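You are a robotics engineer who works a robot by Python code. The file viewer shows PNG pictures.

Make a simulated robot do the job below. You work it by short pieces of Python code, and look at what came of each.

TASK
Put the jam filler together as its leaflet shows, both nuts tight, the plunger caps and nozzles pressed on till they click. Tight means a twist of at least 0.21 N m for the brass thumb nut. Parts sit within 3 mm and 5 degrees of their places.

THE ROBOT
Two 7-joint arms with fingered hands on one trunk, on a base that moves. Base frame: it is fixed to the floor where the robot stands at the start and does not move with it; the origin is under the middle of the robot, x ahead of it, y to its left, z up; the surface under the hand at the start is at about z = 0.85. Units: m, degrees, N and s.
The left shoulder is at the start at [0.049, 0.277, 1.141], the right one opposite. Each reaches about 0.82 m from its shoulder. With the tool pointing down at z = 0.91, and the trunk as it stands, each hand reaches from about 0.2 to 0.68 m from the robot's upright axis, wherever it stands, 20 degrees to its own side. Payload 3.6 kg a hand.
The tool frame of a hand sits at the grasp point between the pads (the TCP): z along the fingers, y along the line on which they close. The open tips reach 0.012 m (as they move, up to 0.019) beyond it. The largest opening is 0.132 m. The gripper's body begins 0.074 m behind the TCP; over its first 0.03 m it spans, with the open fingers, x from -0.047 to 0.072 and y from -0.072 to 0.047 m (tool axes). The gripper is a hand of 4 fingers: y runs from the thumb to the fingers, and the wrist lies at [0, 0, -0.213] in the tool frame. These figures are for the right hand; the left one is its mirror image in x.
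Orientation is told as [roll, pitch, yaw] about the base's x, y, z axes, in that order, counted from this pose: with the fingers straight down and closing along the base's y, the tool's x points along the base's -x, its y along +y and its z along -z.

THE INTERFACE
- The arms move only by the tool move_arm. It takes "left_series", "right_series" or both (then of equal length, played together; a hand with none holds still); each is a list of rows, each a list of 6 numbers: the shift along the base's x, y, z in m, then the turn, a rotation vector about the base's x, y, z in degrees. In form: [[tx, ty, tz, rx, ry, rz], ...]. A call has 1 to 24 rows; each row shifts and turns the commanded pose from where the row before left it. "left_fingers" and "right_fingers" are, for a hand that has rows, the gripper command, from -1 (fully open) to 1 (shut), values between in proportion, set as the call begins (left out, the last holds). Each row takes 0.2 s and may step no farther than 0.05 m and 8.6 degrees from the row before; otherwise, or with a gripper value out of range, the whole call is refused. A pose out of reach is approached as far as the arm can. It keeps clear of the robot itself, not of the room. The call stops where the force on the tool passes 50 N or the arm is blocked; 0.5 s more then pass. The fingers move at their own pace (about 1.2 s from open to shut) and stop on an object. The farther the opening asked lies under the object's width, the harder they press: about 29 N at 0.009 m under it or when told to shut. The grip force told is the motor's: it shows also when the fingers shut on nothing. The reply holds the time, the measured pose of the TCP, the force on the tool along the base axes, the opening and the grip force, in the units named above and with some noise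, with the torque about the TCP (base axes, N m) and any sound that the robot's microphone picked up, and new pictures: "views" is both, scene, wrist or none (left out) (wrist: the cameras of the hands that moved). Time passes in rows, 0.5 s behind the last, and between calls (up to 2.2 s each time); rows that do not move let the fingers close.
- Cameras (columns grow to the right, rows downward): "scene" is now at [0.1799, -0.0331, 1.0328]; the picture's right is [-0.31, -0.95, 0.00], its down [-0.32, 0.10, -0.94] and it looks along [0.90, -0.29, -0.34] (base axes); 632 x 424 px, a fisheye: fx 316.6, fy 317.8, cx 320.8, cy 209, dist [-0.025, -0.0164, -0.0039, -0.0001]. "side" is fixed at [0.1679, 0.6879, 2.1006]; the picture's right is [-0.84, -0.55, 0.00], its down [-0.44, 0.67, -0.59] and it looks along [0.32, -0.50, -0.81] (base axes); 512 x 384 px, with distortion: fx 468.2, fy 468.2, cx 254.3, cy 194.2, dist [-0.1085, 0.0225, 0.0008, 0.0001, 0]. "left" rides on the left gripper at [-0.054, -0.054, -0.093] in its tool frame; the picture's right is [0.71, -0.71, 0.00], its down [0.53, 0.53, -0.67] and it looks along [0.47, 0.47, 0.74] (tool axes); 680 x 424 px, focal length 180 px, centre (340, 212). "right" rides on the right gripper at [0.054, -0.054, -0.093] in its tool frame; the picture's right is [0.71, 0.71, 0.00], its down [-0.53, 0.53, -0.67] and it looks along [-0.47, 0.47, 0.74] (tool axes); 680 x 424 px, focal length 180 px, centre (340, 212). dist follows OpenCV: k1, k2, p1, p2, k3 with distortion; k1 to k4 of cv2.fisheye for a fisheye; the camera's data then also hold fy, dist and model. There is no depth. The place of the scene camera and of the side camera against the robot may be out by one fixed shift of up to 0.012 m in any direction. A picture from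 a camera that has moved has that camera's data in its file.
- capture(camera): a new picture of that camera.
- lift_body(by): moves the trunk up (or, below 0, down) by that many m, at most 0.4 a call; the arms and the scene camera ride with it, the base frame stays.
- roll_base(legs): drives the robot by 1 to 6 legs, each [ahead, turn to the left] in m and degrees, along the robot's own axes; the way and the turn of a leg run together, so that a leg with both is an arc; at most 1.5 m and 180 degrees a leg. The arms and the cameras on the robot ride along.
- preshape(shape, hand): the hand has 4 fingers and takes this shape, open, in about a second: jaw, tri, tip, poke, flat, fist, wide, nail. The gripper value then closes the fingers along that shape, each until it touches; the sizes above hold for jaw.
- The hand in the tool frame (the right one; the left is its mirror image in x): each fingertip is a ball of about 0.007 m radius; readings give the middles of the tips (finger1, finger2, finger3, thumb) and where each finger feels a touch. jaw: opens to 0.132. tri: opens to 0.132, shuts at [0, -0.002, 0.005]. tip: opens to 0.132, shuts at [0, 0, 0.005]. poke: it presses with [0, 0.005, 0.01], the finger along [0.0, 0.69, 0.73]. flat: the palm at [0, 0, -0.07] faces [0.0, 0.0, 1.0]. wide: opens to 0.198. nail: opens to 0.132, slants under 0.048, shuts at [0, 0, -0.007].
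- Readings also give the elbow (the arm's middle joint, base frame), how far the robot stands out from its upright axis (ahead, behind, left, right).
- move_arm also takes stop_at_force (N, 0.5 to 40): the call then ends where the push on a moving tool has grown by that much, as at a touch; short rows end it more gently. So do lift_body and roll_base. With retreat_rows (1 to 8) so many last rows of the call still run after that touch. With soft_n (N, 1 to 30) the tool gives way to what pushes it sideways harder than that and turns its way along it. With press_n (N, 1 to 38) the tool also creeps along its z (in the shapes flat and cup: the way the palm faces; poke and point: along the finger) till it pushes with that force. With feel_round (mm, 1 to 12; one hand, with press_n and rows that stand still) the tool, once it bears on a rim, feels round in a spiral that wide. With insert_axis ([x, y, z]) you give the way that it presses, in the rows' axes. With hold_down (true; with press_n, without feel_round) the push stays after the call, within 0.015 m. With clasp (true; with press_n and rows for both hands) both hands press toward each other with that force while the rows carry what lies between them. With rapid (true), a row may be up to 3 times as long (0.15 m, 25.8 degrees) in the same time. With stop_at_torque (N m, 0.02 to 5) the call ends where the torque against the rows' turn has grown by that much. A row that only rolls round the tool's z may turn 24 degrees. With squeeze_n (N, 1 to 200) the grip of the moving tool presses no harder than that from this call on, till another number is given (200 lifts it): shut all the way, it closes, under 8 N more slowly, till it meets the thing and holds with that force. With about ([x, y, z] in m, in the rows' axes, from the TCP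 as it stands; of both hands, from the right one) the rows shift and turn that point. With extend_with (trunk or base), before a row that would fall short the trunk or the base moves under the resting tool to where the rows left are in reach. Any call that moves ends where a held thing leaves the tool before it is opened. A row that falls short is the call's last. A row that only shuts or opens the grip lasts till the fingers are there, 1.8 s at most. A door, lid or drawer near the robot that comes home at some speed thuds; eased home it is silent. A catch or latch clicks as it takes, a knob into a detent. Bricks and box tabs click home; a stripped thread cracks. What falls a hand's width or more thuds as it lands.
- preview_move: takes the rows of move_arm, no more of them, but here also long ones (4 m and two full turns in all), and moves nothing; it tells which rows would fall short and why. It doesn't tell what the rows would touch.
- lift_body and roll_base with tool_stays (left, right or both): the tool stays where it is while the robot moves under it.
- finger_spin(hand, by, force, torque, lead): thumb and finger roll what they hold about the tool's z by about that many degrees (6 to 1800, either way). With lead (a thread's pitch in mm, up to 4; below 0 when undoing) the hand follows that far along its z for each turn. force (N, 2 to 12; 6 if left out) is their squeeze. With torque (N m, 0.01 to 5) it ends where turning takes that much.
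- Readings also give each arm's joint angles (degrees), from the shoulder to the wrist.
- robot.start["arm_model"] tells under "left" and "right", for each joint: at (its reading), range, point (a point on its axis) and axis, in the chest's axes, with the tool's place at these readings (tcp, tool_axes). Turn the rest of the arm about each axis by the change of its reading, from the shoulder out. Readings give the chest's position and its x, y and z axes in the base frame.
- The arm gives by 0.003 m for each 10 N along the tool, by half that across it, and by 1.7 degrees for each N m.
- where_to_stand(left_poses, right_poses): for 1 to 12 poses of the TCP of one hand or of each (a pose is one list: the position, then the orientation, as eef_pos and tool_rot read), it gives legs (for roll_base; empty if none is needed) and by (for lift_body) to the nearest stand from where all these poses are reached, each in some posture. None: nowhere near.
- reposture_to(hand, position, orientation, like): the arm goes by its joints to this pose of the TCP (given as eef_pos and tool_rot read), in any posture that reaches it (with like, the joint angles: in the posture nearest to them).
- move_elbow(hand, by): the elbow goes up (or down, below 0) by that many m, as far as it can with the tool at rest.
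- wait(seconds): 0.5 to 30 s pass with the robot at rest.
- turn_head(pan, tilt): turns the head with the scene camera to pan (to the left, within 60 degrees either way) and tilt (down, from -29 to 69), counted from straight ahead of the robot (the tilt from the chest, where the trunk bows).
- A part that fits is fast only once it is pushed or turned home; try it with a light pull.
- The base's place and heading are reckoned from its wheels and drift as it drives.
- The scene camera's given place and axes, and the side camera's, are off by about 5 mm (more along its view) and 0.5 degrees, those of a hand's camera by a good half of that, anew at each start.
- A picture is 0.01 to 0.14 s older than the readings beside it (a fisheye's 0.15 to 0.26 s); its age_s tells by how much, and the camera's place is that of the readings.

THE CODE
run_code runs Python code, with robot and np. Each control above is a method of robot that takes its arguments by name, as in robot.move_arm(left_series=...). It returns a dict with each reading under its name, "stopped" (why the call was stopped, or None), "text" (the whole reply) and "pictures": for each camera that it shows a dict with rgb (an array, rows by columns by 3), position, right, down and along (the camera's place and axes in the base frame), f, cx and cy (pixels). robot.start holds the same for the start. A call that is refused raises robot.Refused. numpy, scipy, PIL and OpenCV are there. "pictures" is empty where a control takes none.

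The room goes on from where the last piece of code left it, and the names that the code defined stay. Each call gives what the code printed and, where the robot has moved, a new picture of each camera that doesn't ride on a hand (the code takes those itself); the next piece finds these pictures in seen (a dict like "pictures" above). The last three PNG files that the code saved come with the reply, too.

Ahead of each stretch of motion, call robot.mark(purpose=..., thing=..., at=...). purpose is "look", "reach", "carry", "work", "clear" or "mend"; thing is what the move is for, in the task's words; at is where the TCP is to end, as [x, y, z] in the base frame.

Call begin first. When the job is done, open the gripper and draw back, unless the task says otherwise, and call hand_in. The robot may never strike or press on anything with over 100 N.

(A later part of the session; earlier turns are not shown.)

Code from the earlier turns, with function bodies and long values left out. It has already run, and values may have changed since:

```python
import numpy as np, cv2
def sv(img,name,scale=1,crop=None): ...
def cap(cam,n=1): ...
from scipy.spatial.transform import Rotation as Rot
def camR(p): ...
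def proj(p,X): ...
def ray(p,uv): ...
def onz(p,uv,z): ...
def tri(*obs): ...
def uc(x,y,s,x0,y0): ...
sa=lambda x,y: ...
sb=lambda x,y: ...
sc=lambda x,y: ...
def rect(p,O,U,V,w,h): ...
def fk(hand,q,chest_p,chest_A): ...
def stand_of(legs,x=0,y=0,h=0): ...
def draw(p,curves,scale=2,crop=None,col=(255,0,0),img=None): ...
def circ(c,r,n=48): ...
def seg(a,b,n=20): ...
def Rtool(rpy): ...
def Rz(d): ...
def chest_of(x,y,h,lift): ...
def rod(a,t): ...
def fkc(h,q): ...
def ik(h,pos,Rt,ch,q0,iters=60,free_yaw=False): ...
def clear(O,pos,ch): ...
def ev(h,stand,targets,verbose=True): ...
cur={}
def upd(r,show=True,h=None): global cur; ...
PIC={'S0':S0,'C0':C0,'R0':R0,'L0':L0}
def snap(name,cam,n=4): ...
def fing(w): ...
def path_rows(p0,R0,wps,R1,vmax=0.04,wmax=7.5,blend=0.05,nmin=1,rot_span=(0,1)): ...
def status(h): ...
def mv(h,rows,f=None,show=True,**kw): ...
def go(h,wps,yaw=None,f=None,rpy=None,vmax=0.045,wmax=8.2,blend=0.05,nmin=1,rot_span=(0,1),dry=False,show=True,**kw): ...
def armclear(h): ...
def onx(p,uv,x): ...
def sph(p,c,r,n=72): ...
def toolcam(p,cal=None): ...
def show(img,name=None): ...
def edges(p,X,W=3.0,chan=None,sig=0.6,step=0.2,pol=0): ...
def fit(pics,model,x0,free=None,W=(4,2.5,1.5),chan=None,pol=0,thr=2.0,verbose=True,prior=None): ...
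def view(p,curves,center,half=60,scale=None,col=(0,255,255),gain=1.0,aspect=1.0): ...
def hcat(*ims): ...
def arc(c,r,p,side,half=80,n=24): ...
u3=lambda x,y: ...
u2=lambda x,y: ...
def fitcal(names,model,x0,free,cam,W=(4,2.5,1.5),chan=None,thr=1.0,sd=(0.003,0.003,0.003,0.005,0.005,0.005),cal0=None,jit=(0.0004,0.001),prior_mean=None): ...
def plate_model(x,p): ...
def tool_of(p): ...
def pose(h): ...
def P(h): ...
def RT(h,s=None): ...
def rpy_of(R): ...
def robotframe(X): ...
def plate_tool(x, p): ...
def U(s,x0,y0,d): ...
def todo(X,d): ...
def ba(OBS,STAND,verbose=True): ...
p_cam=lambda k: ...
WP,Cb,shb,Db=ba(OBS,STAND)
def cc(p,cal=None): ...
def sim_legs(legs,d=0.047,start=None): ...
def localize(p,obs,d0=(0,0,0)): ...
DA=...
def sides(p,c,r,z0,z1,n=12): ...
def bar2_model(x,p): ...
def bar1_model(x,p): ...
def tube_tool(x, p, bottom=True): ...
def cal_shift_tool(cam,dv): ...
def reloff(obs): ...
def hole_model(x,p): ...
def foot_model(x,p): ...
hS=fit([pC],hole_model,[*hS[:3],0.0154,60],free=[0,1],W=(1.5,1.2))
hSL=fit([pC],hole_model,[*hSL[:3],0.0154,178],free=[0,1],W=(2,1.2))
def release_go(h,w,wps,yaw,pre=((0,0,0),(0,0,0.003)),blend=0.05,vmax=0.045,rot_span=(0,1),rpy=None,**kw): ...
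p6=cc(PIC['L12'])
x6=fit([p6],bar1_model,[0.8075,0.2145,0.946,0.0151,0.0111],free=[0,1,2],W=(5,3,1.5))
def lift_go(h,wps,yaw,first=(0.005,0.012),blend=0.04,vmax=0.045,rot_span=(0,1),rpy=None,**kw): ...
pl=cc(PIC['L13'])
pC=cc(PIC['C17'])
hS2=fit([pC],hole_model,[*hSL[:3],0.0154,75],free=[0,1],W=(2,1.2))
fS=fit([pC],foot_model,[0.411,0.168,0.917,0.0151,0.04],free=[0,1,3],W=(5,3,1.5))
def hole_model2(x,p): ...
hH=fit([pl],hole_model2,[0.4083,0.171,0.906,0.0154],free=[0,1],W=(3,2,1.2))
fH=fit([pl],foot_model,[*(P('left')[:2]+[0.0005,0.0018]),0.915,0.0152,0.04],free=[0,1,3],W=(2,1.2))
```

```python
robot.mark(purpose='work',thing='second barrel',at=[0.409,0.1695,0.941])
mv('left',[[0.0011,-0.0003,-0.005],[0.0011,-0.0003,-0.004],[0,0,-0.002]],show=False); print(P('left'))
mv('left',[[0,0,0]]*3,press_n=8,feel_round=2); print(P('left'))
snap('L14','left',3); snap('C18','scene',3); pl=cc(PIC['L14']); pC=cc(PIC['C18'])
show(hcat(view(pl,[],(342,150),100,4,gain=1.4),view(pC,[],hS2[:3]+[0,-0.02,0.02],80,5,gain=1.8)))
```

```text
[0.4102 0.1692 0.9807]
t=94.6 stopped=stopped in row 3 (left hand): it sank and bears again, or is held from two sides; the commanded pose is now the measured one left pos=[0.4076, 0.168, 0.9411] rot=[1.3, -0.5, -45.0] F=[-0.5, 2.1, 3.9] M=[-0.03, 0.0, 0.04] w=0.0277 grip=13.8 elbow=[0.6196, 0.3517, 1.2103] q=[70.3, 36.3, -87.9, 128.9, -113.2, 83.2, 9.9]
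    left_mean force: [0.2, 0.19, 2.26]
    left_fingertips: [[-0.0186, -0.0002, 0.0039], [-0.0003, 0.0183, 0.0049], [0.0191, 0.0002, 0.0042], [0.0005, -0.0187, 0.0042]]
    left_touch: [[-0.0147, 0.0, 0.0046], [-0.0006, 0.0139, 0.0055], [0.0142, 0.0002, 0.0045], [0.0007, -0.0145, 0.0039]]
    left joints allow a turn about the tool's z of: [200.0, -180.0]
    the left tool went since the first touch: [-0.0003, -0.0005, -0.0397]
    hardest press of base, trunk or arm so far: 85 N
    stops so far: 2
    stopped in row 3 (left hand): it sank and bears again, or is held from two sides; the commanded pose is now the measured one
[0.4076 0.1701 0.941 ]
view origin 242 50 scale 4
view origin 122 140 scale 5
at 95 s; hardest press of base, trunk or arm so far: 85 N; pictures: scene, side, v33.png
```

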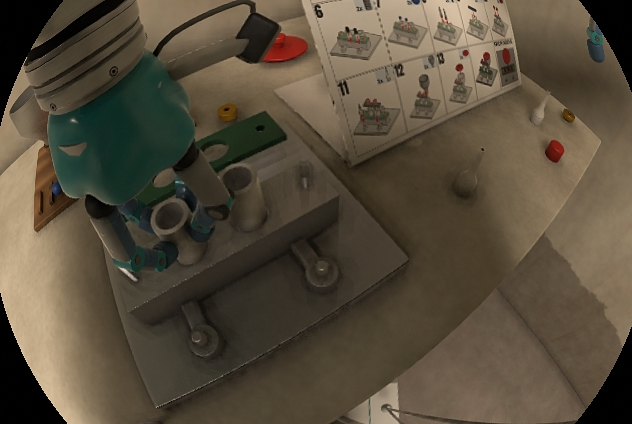

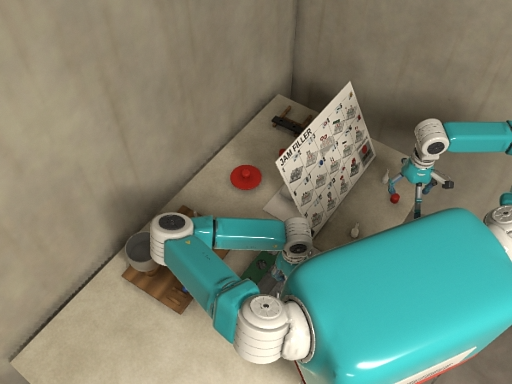

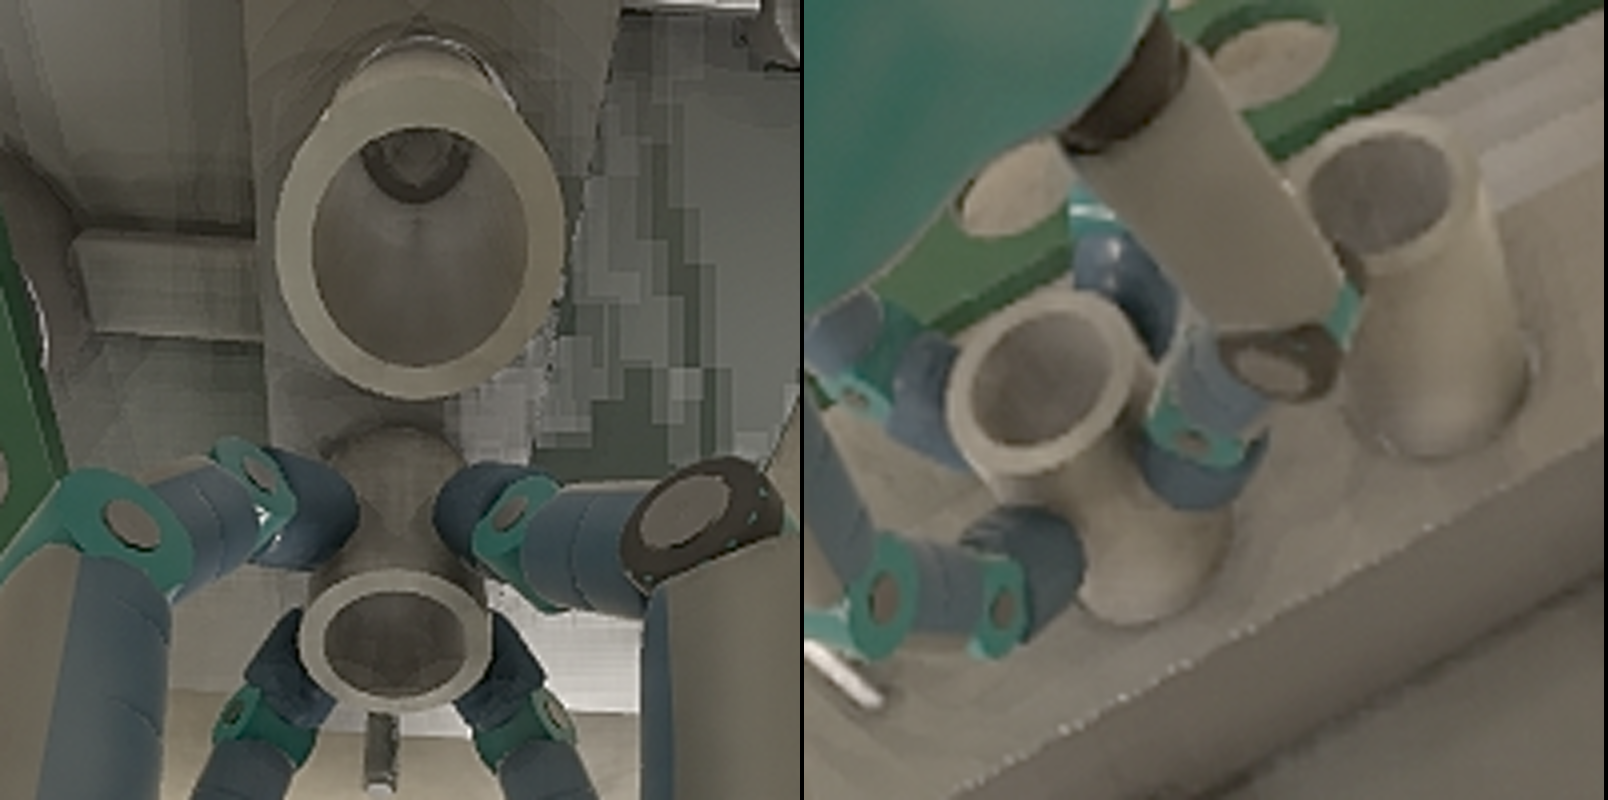

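```python
def ring_model(x,p):
    # centre of top face, tilt rx ry, outer r, inner r, thickness
    R=Rot.from_rotvec([x[3],x[4],0]).as_matrix(); c=np.array(x[:3]); q={'position':R.T@(p['position']-c)}; b=[0,0,-x[7]]
    out=[arc([0,0,0],x[5],q,-1,80),arc(b,x[5],q,1,80),arc([0,0,0],x[6],q,1,60,16),arc(b,x[6],q,-1,60,16)]
    return [X@R.T+c for X in out]
RED=(1.2,-0.9,-0.3)
def odo(k,d_from,d_to):
    """picture k, taken at a stand with drift d_from, moved into the frame with drift d_to"""
    p=cc(PIC[k]); R=Rz(np.degrees(d_to[2]-d_from[2])); q=dict(p)
    q['position']=R@(p['position']-[d_from[0],d_from[1],0])+[d_to[0],d_to[1],0]
    for a in ('right','down','along'): q[a]=R@p[a]
    return q
pc0=odo('C0',Db[0],DA); pc2=odo('C2',Db[1],DA); p5=cc(PIC['L5']); p11=cc(PIC['C11'])
X2,e=tri((p5,(456.5,137)),(p11,uc(391,303,2.5,0,0)),(pc2,uc(928,323,2.5,0,0))); print(X2,e)
X1,e=tri((p11,uc(246,374,2.5,0,0)),(pc2,uc(812,263,2.5,0,0)),(pc0,sc(488,558))); print(X1,e)
ims=[view(q,[],X2,30,9,gain=1.3) for q in (p5,cc(PIC['L6']),pc0,pc2,p11)]
show(np.vstack([hcat(*ims[:3]),np.pad(hcat(*ims[3:]),((0,0),(0,544),(0,0)))]))
```

```text
[0.6687 0.1419 0.8684] [0.0011, 0.0008, 0.0018]
[0.6935 0.2453 0.8636] [0.0014, 0.001, 0.0004]
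view origin 426 106 scale 9
view origin 453 127 scale 9
view origin 95 187 scale 9
view origin 340 98 scale 9
view origin 126 90 scale 9
at 95 s; hardest press of base, trunk or arm so far: 85 N; pictures: v34.png
```

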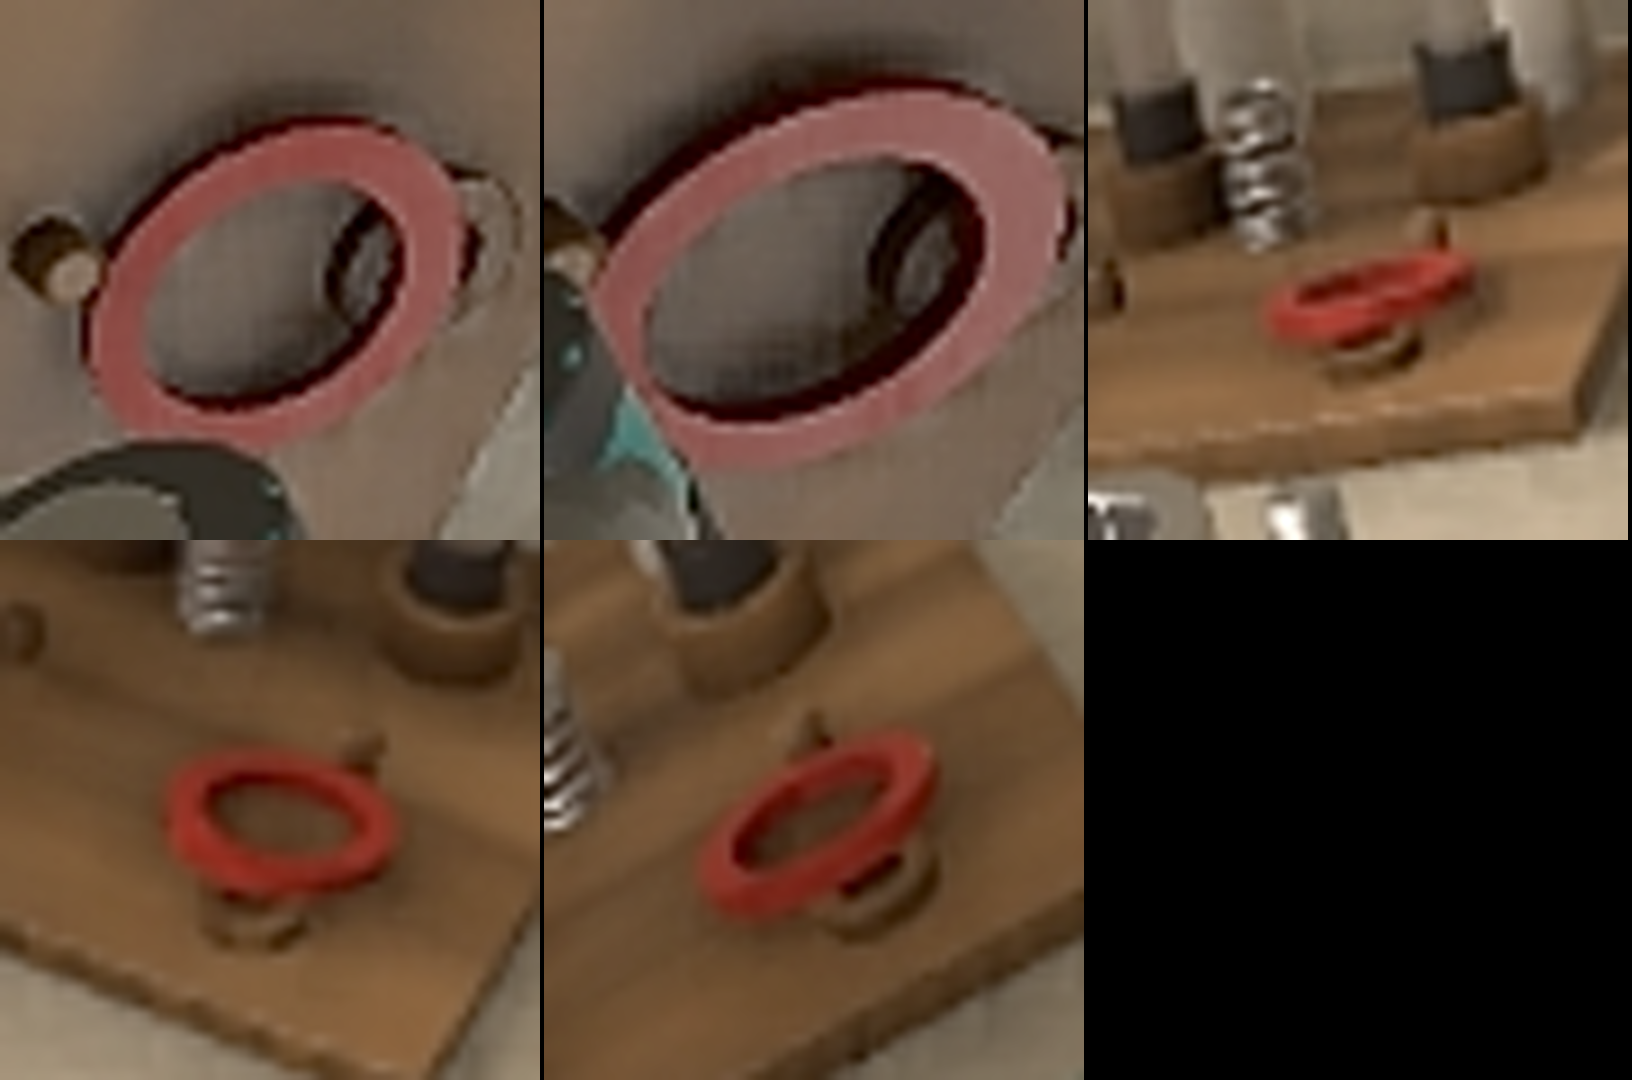

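```python
BR=np.array([0.4050,0.1140]); BL_=np.array([0.4082,0.1698])
robot.mark(purpose='reach',thing='first red ring',at=[0.669,0.142,0.872])
release_go('left',0.06,[[None,None,0.995],[0.64,0.145,0.985],[0.669,0.142,0.905]],-45,blend=[0.03,0.06]); print(P('left'))
snap('L15','left'); snap('C19','scene'); pl=cc(PIC['L15']); pC=cc(PIC['C19'])
xr=fit([pl],ring_model,[0.669,0.143,0.870,0,0.1,0.023,0.016,0.005],free=[0,1],chan=RED,W=(5,3,2))
xr=fit([pl,p5,cc(PIC['L6'])],ring_model,xr,chan=RED,W=(3,2,1.5))
show(hcat(view(pl,ring_model(xr,pl),xr[:3],70,6,gain=1.3),view(p5,ring_model(xr,p5),xr[:3],35,10,gain=1.3)))
```

```text
t=99.3 stopped=None left pos=[0.6695, 0.1413, 0.9032] rot=[0.1, 0.2, -44.9] F=[-0.9, 0.5, -1.3] M=[0.0, -0.01, 0.01] w=0.0609 grip=0.0 elbow=[0.6335, 0.4112, 1.2146] q=[66.7, 47.2, -81.4, 84.7, -99.3, 71.2, -46.5]
    left_fingertips: [[-0.0362, -0.0002, 0.0049], [0.0003, 0.0366, 0.0048], [0.0367, -0.0004, 0.0048], [-0.0002, -0.0361, 0.0049]]
    left joints allow a turn about the tool's z of: [120.0, -220.0]
    hardest press of base, trunk or arm so far: 85 N
    stops so far: 2
[0.67   0.142  0.9047]
fit [0.6674 0.1373 0.87   0.     0.1    0.023  0.016  0.005 ] n 25 mad 0.51
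fit [ 0.6653  0.1409  0.8669 -0.2326  0.0084  0.0222  0.0193  0.0042] n 146 mad 0.48
view origin 275 100 scale 6
view origin 424 99 scale 10
at 100 s; hardest press of base, trunk or arm so far: 85 N; pictures: scene, side, v35.png
```

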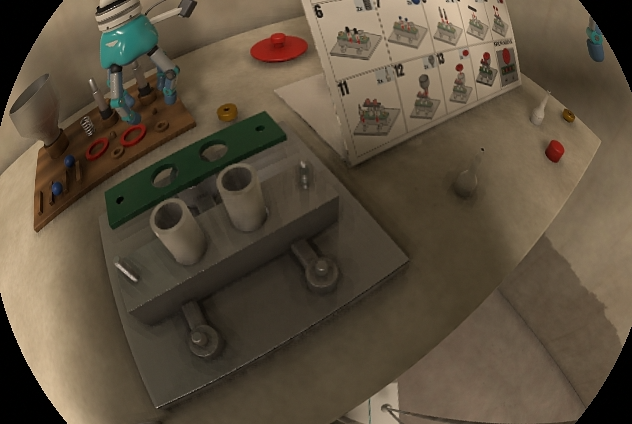

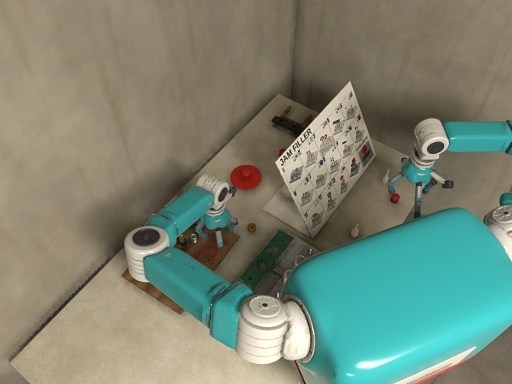

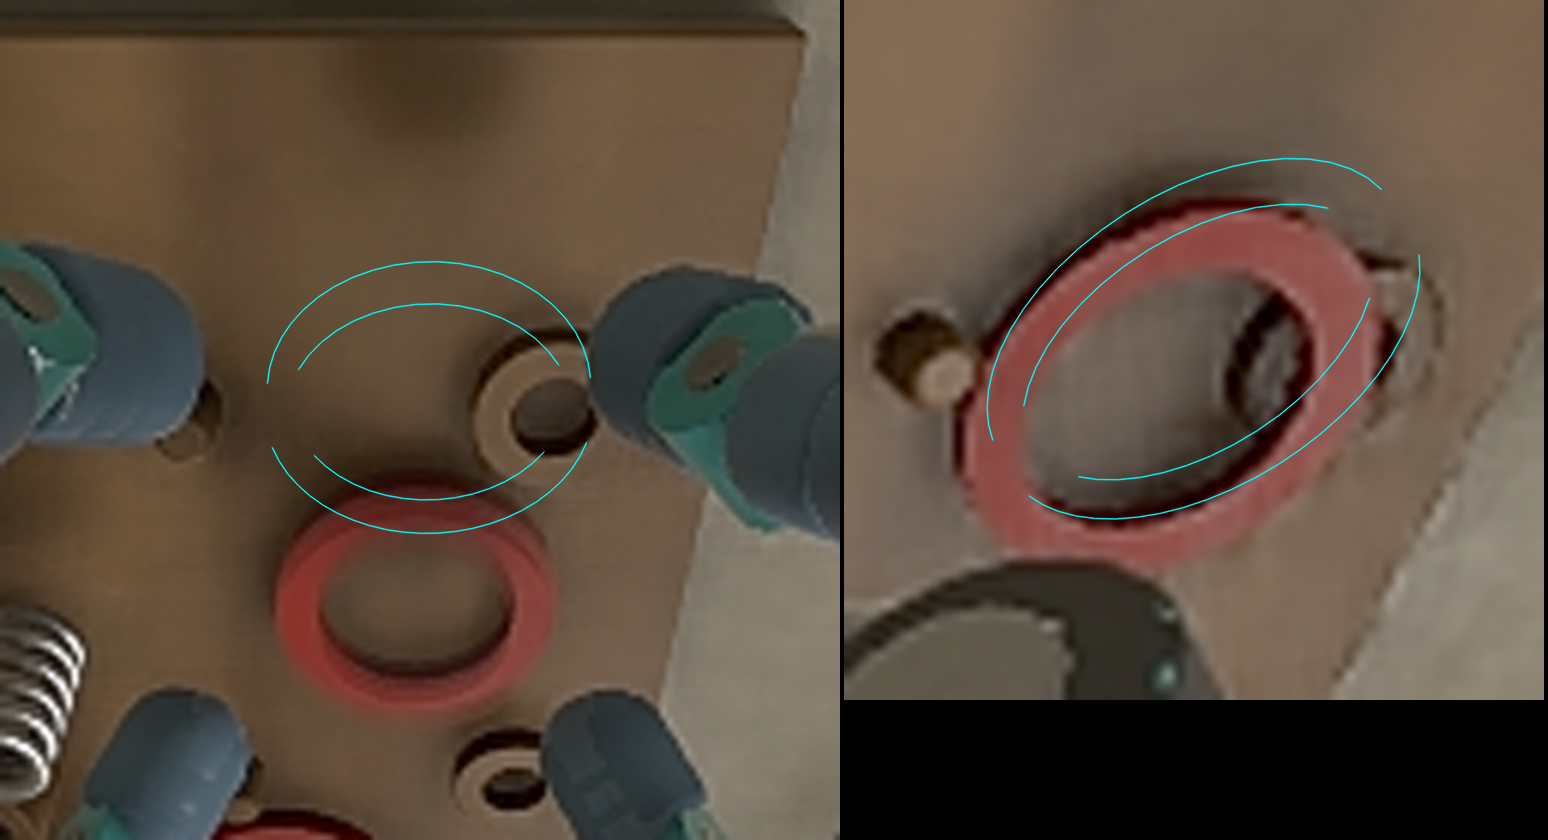

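```python
upd(robot.wait(seconds=0.5),False); status('left')
snap('L16','left'); snap('C20','scene'); pl2=cc(PIC['L16']); pC=cc(PIC['C20'])
X=onz(pl2,uc(415,600,6,275,100),0.867); print(X)
xr=fit([pl2],ring_model,[X[0],X[1],0.867,0,0,0.023,0.016,0.005],free=[0,1,5,6,7],chan=RED,W=(5,3,2))
show(hcat(view(pl2,ring_model(xr,pl2),(345,200),70,6,gain=1.3),view(pC,ring_model(xr,pC),xr[:3],50,8,gain=1.3)))
```

```text
t=100.6 stopped=None left pos=[0.6694, 0.1414, 0.9036] rot=[0.1, 0.1, -44.9] F=[1.2, -0.9, 0.0] M=[0.01, 0.01, -0.01] w=0.0609 grip=0.0 elbow=[0.6327, 0.4119, 1.2172] q=[66.8, 47.3, -81.4, 84.8, -99.3, 71.1, -46.4]
    left_mean force: [-0.23, 0.0, 0.13]
    left_fingertips: [[-0.0362, -0.0002, 0.0049], [0.0003, 0.0366, 0.0048], [0.0367, -0.0004, 0.0048], [-0.0002, -0.0361, 0.0049]]
    hardest press of base, trunk or arm so far: 85 N
    stops so far: 2
[0.6668 0.1715 0.867 ]
fit [0.6676 0.1897 0.867  0.     0.     0.0145 0.0227 0.0454] n 54 mad 0.11
view origin 275 130 scale 6
view origin 78 85 scale 8
at 101 s; hardest press of base, trunk or arm so far: 85 N; pictures: scene, side, v36.png
```

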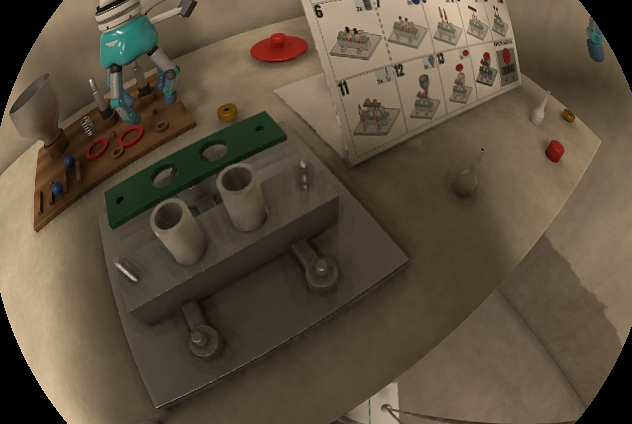

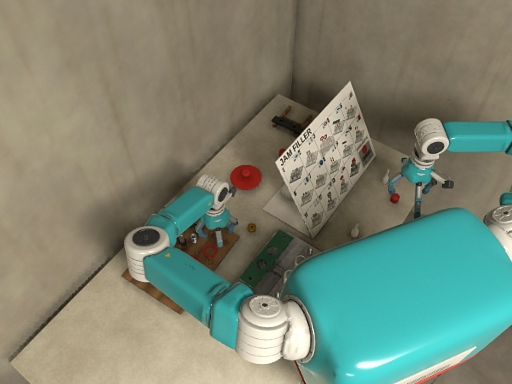

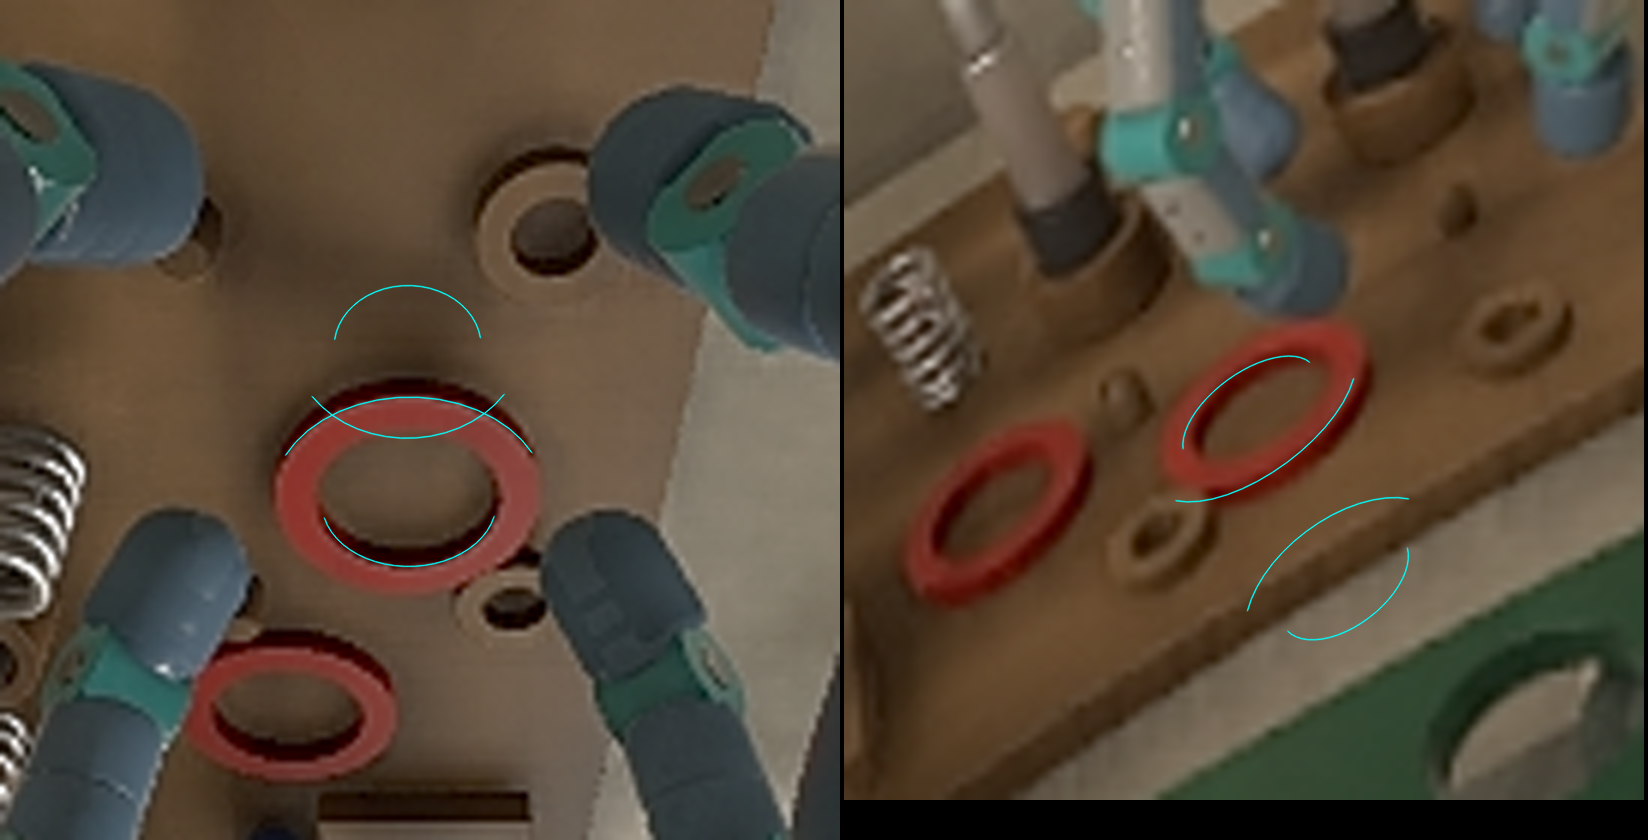

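```python
X=onz(pl2,uc(408,495,6,275,130),0.867); print(X)
xr=fit([pl2],ring_model,[X[0],X[1],0.867,0,0,0.023,0.016,0.005],free=[0,1,5,6,7],chan=RED,W=(2.5,2,1.5))
xrC=fit([pC],ring_model,xr,free=[0,1],chan=RED,W=(4,2,1.5))
print(tri((pl2,proj(pl2,xr[:3])[0]),(pC,proj(pC,xrC[:3])[0])))
X=onz(pl2,uc(290,710,6,275,130),0.867); xr1=fit([pl2],ring_model,[X[0],X[1],*xr[2:]],free=[0,1],chan=RED,W=(2.5,2,1.5))
for nm,uv,z in [('holder2',(515,607),0.866),('holder1',(553,237),0.866),('peg2',(240,622),0.872),('peg1',(187,258),0.872),('spring2 top',(15,590),0.892),('rail',(425,820),0.868)]: print(nm,onz(pl2,uc(*uv,6,275,130),z))
show(hcat(view(pl2,ring_model(xr,pl2)+ring_model(xr1,pl2),(345,200),70,6,gain=1.3),view(pC,ring_model(xrC,pC),xr[:3],50,8,gain=1.3)))
```

```text
[0.6677 0.1873 0.867 ]
fit [0.6678 0.189  0.867  0.     0.     0.022  0.0155 0.0006] n 80 mad 0.1
fit [0.668  0.1869 0.867  0.     0.     0.022  0.0155 0.0006] n 80 mad 0.21
(array([0.6676, 0.1873, 0.8678]), [0.0007, 0.0007])
fit [0.6915 0.2491 0.867  0.     0.     0.022  0.0155 0.0006] n 80 mad 0.11
holder2 [0.6478 0.216  0.866 ]
holder1 [0.6484 0.1404 0.866 ]
peg2 [0.6974 0.2135 0.872 ]
peg1 [0.6976 0.1403 0.872 ]
spring2 top [0.7253 0.1835 0.892 ]
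rail [0.6629 0.2857 0.868 ]
view origin 275 130 scale 6
view origin 78 85 scale 8
at 101 s; hardest press of base, trunk or arm so far: 85 N; pictures: v37.png
```

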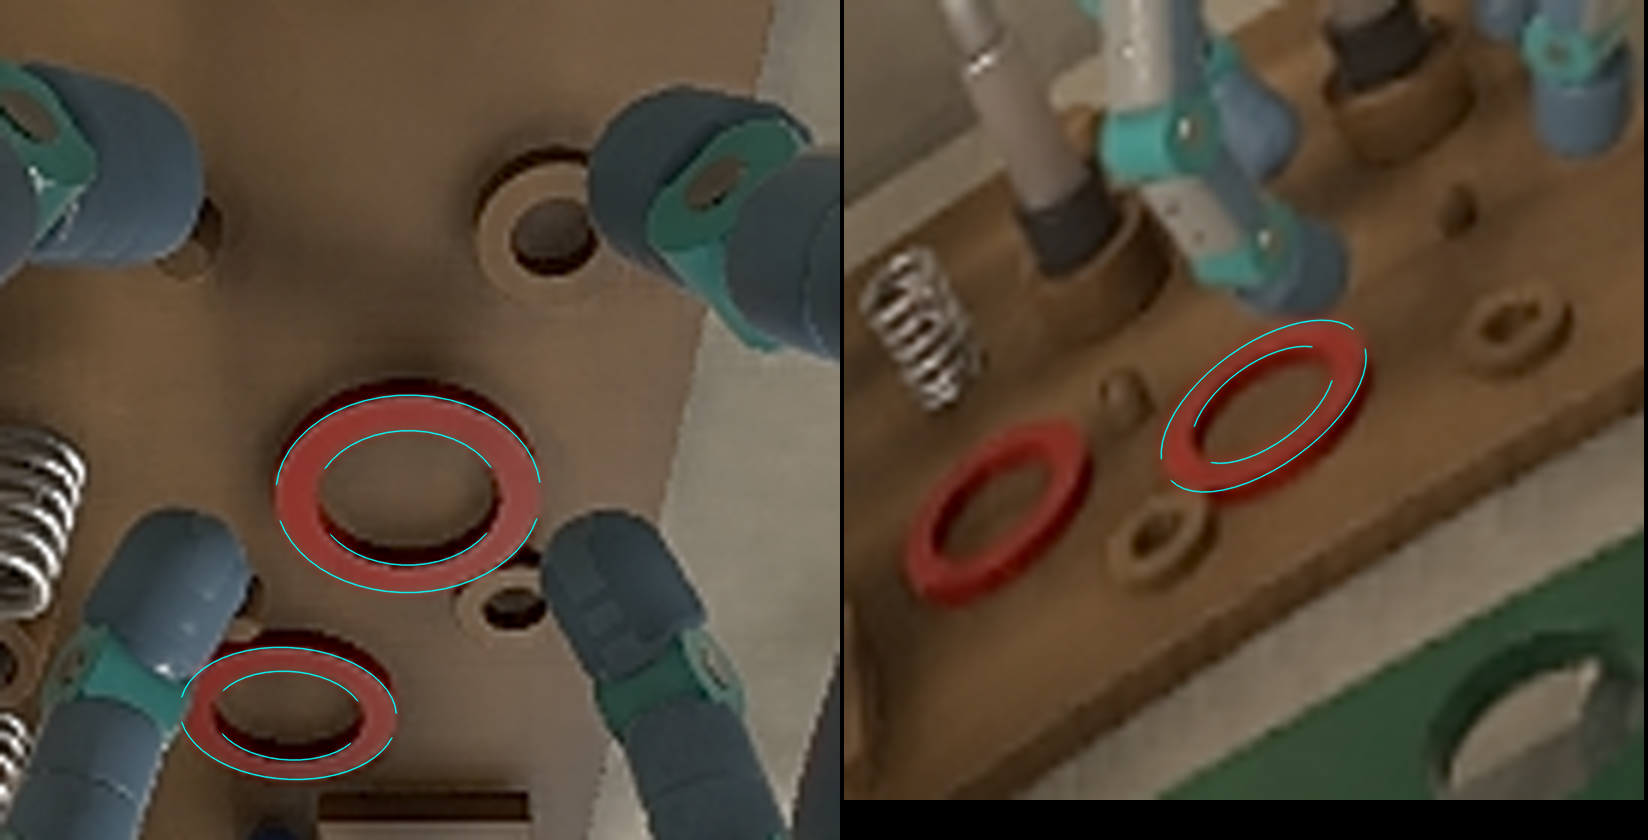

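```python
def cyl(p,c,r,z0,z1): return [circ([c[0],c[1],z1],r,24),arc([c[0],c[1],z0],r,p,1,90)]+sides(p,c,r,z0,z1,4)
show(hcat(view(pl2,cyl(pl2,[0.7262,0.1845],0.009,0.862,0.891),[0.726,0.184,0.88],40,9,gain=1.3),view(p11,cyl(p11,[0.7262,0.1845],0.009,0.862,0.891),[0.726,0.184,0.88],30,12,gain=1.3)))
robot.mark(purpose='reach',thing='first red ring',at=[0.6677,0.188,0.873])
go('left',[[0.6677,0.184,0.906],[0.6677,0.188,0.897]],yaw=-22,f=fing(0.053),blend=0.01); print(P('left'))
snap('L17','left'); snap('C21','scene'); pl=cc(PIC['L17'])
xr=fit([pl],ring_model,[0.6677,0.188,*xr[2:]],free=[0,1],chan=RED,W=(4,2,1.5)); print(xr[:3]-P('left'))
show(view(pl,ring_model(xr,pl)+cyl(pl,[0.7262,0.1845],0.009,0.862,0.891),(330,190),100,5,gain=1.3))
```

```text
view origin 239 178 scale 9
view origin 94 82 scale 12
t=101.9 stopped=None left pos=[0.6667, 0.1863, 0.8956] rot=[0.1, 0.2, -22.2] F=[0.5, -1.9, -0.2] M=[-0.01, -0.02, -0.01] w=0.0533 grip=0.1 elbow=[0.6375, 0.4536, 1.2165] q=[63.1, 54.0, -81.5, 92.4, -101.4, 69.1, -22.8]
    left_fingertips: [[-0.0326, -0.0003, 0.0053], [-0.0004, 0.0328, 0.0048], [0.032, 0.0002, 0.0054], [-0.0006, -0.0326, 0.0052]]
    left joints allow a turn about the tool's z of: [150.0, -200.0]
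    hardest press of base, trunk or arm so far: 85 N
    stops so far: 2
[0.6654 0.186  0.8951]
fit [0.6664 0.1866 0.867  0.     0.     0.022  0.0155 0.0006] n 80 mad 0.3
[ 0.001   0.0006 -0.0281]
view origin 230 90 scale 5
at 102 s; hardest press of base, trunk or arm so far: 85 N; pictures: scene, side, v38.png, v39.png
```

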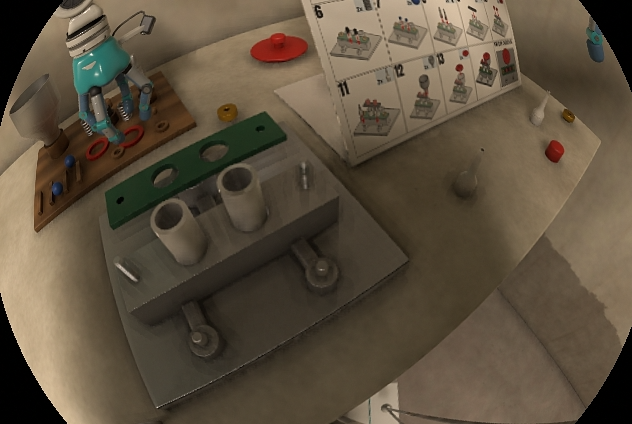

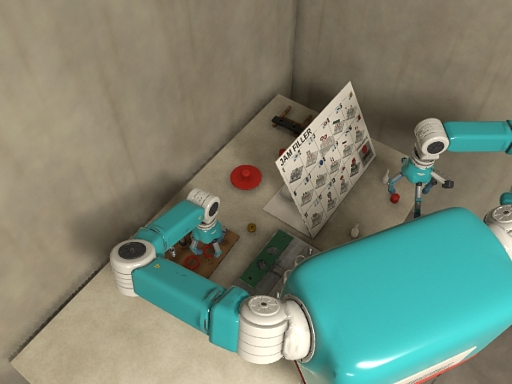

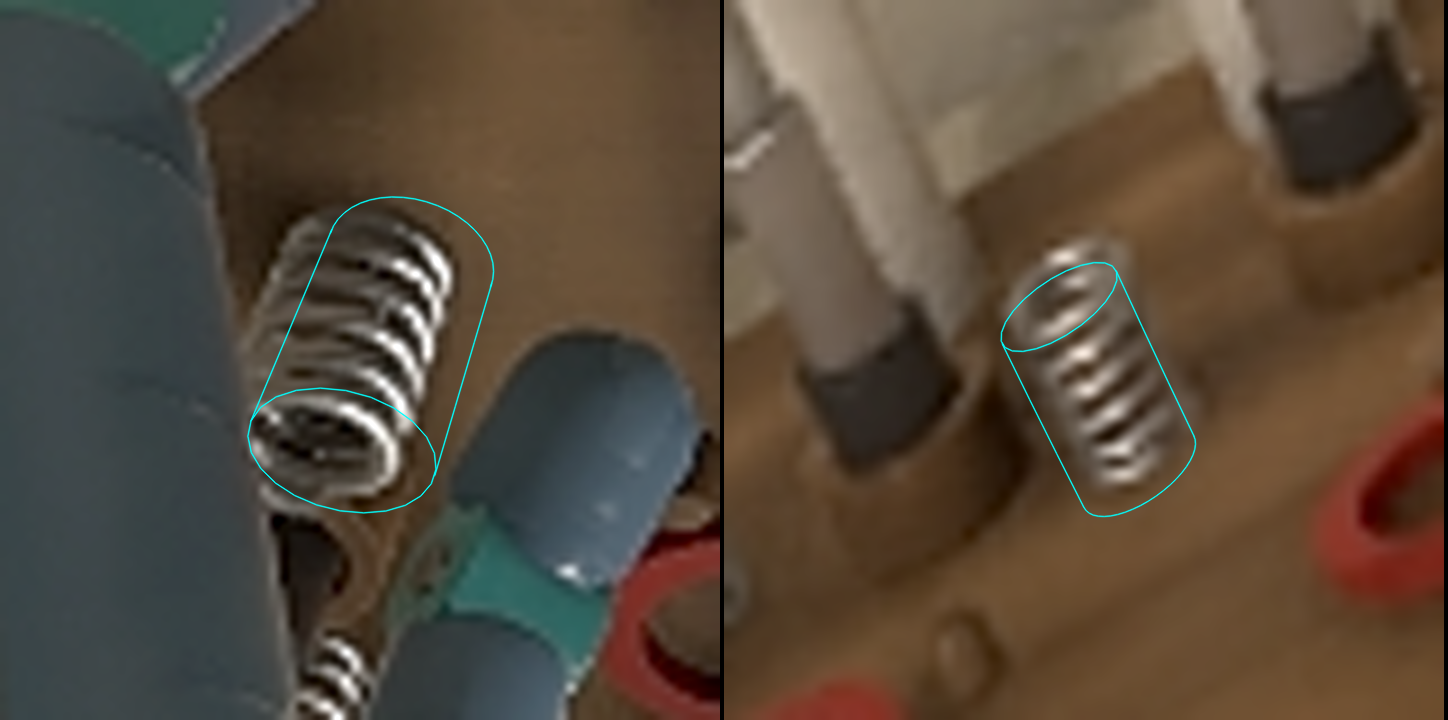

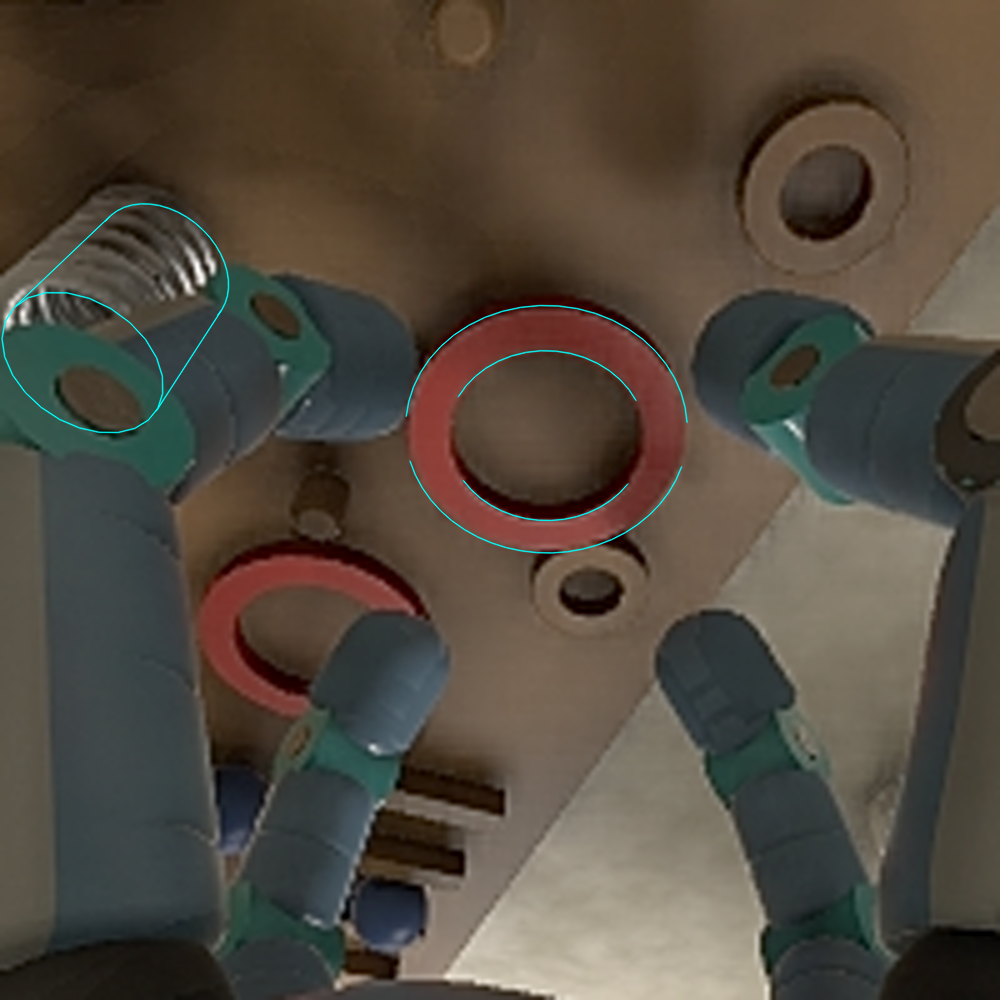

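```python
mv('left',[[0.0005,0.0003,-0.008],[0.0005,0.0003,-0.008]],show=False)
mv('left',[[0,0,-0.003]]*5,stop_at_force=2.5); print(P('left'))
snap('L18','left'); pl=cc(PIC['L18'])
xr2=fit([pl],ring_model,xr,free=[0,1,2],chan=RED,W=(4,2,1.5)); print(xr2[:3]-P('left'))
show(view(pl,ring_model(xr2,pl),(340,200),80,5,gain=1.3))
```

```text
t=104.2 stopped=stopped in row 5 (left hand): the force on the tool changed by as much as was asked; the commanded pose now lies on the row's line, as far along as the tool got left pos=[0.6677, 0.1866, 0.8725] rot=[0.1, -0.1, -22.2] F=[1.5, -0.3, 1.5] M=[-0.02, -0.05, 0.01] w=0.0535 grip=0.1 elbow=[0.6331, 0.4498, 1.2082] q=[61.2, 52.2, -82.2, 89.5, -103.0, 67.0, -23.7]
    left_fingertips: [[-0.0333, -0.0003, 0.0042], [-0.0004, 0.0328, 0.0048], [0.0328, -0.0002, 0.0054], [-0.0006, -0.0326, 0.0052]]
    left_touch: [[-0.0332, -0.0004, 0.0131], -, -, -]
    left joints allow a turn about the tool's z of: [150.0, -200.0]
    hardest press of base, trunk or arm so far: 85 N
    stops so far: 2
    stopped in row 5 (left hand): the force on the tool changed by as much as was asked; the commanded pose now lies on the row's line, as far along as the tool got
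[0.6678 0.1869 0.8731]
fit [0.6667 0.188  0.8667 0.     0.     0.022  0.0155 0.0006] n 80 mad 0.11
[-0.0011  0.0011 -0.0064]
view origin 260 120 scale 5
at 104 s; hardest press of base, trunk or arm so far: 85 N; pictures: scene, side, v40.png
```

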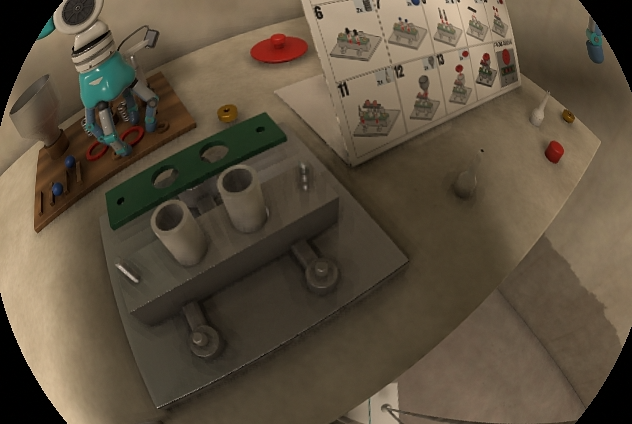

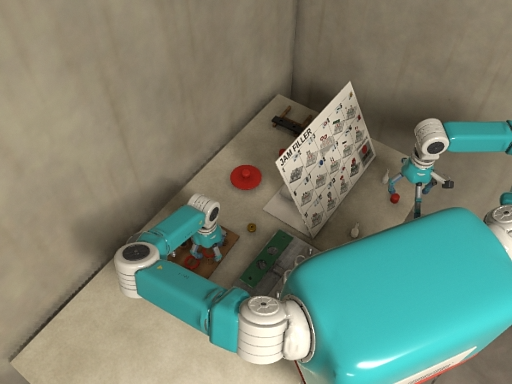

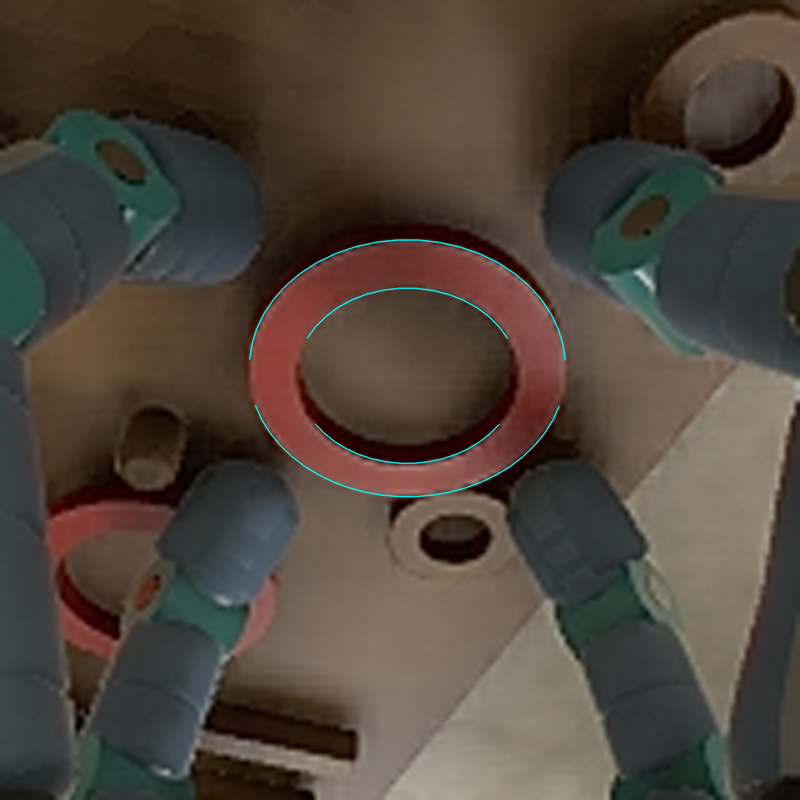

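```python
mv('left',[[-0.0008,0.0008,0]]+[[0,0,0]]*5,f=1.0,squeeze_n=10,press_n=3); print(P('left'))
snap('L19','left'); t=toolcam(PIC['L19'])
def ring_tool(x,p):
    R=Rot.from_rotvec([x[3],x[4],0]).as_matrix(); c=np.array(x[:3]); return [X@R.T+c for X in (circ([0,0,0],x[5],48),circ([0,0,0],x[6],48))]
xt=fit([t],ring_tool,[0,0,0.006,0,0,0.022,0.0155],free=[0,1,2,3,4],chan=RED,W=(4,2,1.5))
show(view(t,ring_tool(xt,t),(340,200),60,6,gain=1.3))
```

```text
t=105.9 stopped=None left pos=[0.6677, 0.1873, 0.8726] rot=[0.1, 0.0, -22.1] F=[1.5, -0.1, 5.7] M=[0.02, -0.02, 0.02] w=0.0395 grip=5.1 elbow=[0.6309, 0.4492, 1.2042] q=[61.3, 52.4, -82.2, 89.9, -103.0, 67.1, -23.5]
    left_mean force: [1.68, -0.75, 3.34]
    left_fingertips: [[-0.0236, -0.0002, 0.0052], [0.0005, 0.026, 0.0038], [0.0247, -0.0002, 0.0039], [0.0, -0.0243, 0.0044]]
    left_touch: [[-0.0202, -0.0007, 0.0091], [-0.0009, 0.0215, 0.0093], [0.0222, -0.0004, 0.0094], [-0.0001, -0.0213, 0.0089]]
    left joints allow a turn about the tool's z of: [150.0, -200.0]
    hardest press of base, trunk or arm so far: 85 N
    stops so far: 2
[0.6685 0.1877 0.8735]
fit [ 0.0013  0.0009  0.0086 -0.0151 -0.0019  0.022   0.0155] n 92 mad 0.12
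view origin 280 140 scale 6
at 106 s; hardest press of base, trunk or arm so far: 85 N; pictures: scene, side, v41.png
```

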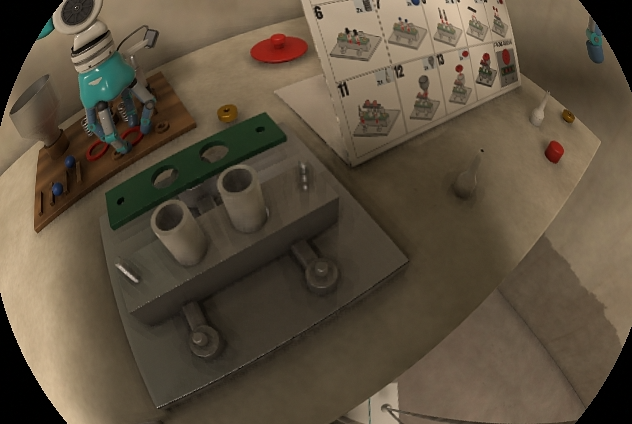

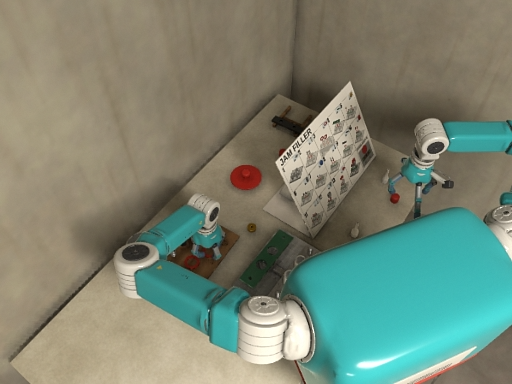

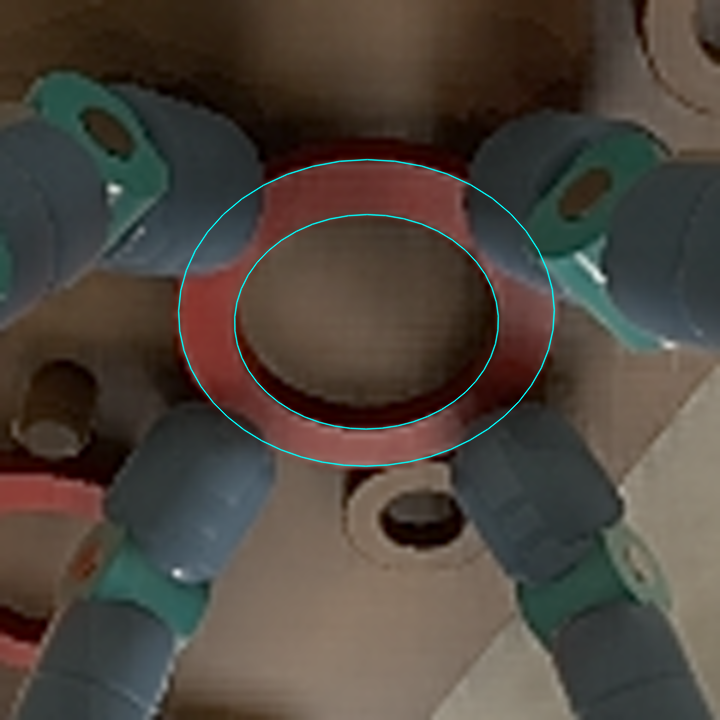

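```python
robot.mark(purpose='mend',thing='first red ring',at=[0.667,0.188,0.975])
release_go('left',0.054,[[None,None,0.93],[0.655,0.188,0.975]],-70,pre=((0,0,0.001),(0,0,0.004)),blend=0.02,rot_span=(0.35,1))
upd(robot.preshape(shape='nail',hand='left'),False); status('left')
snap('L20','left'); show(cv2.resize(PIC['L20']['rgb'],None,fx=2,fy=2,interpolation=cv2.INTER_CUBIC))
```

```text
t=109.6 stopped=None left pos=[0.6523, 0.1886, 0.9729] rot=[0.1, 0.0, -69.9] F=[1.7, 0.0, -0.4] M=[0.02, -0.02, 0.03] w=0.0559 grip=0.0 elbow=[0.6406, 0.4688, 1.2652] q=[70.0, 60.2, -79.6, 102.4, -95.9, 75.2, -66.3]
    left_fingertips: [[-0.0346, 0.0006, 0.0052], [-0.0003, 0.0334, 0.0052], [0.0338, -0.0001, 0.0054], [0.0, -0.0337, 0.0045]]
    left joints allow a turn about the tool's z of: [100.0, -240.0]
    hardest press of base, trunk or arm so far: 85 N
    stops so far: 2
t=110.5 stopped=None left pos=[0.6522, 0.1884, 0.9729] rot=[0.1, 0.0, -69.9] F=[0.4, -0.3, 0.1] M=[-0.02, -0.02, 0.0] w=0.1275 grip=0.1 elbow=[0.6406, 0.4688, 1.2652] q=[70.0, 60.2, -79.6, 102.4, -95.9, 75.2, -66.3]
    left_fingertips: [[-0.0924, -0.0002, -0.0076], [0.0, 0.0721, 0.0061], [0.0932, 0.0005, -0.0064], [0.0, -0.0721, 0.006]]
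    hardest press of base, trunk or arm so far: 85 N
    stops so far: 2
at 111 s; hardest press of base, trunk or arm so far: 85 N; pictures: scene, side, v42.png
```

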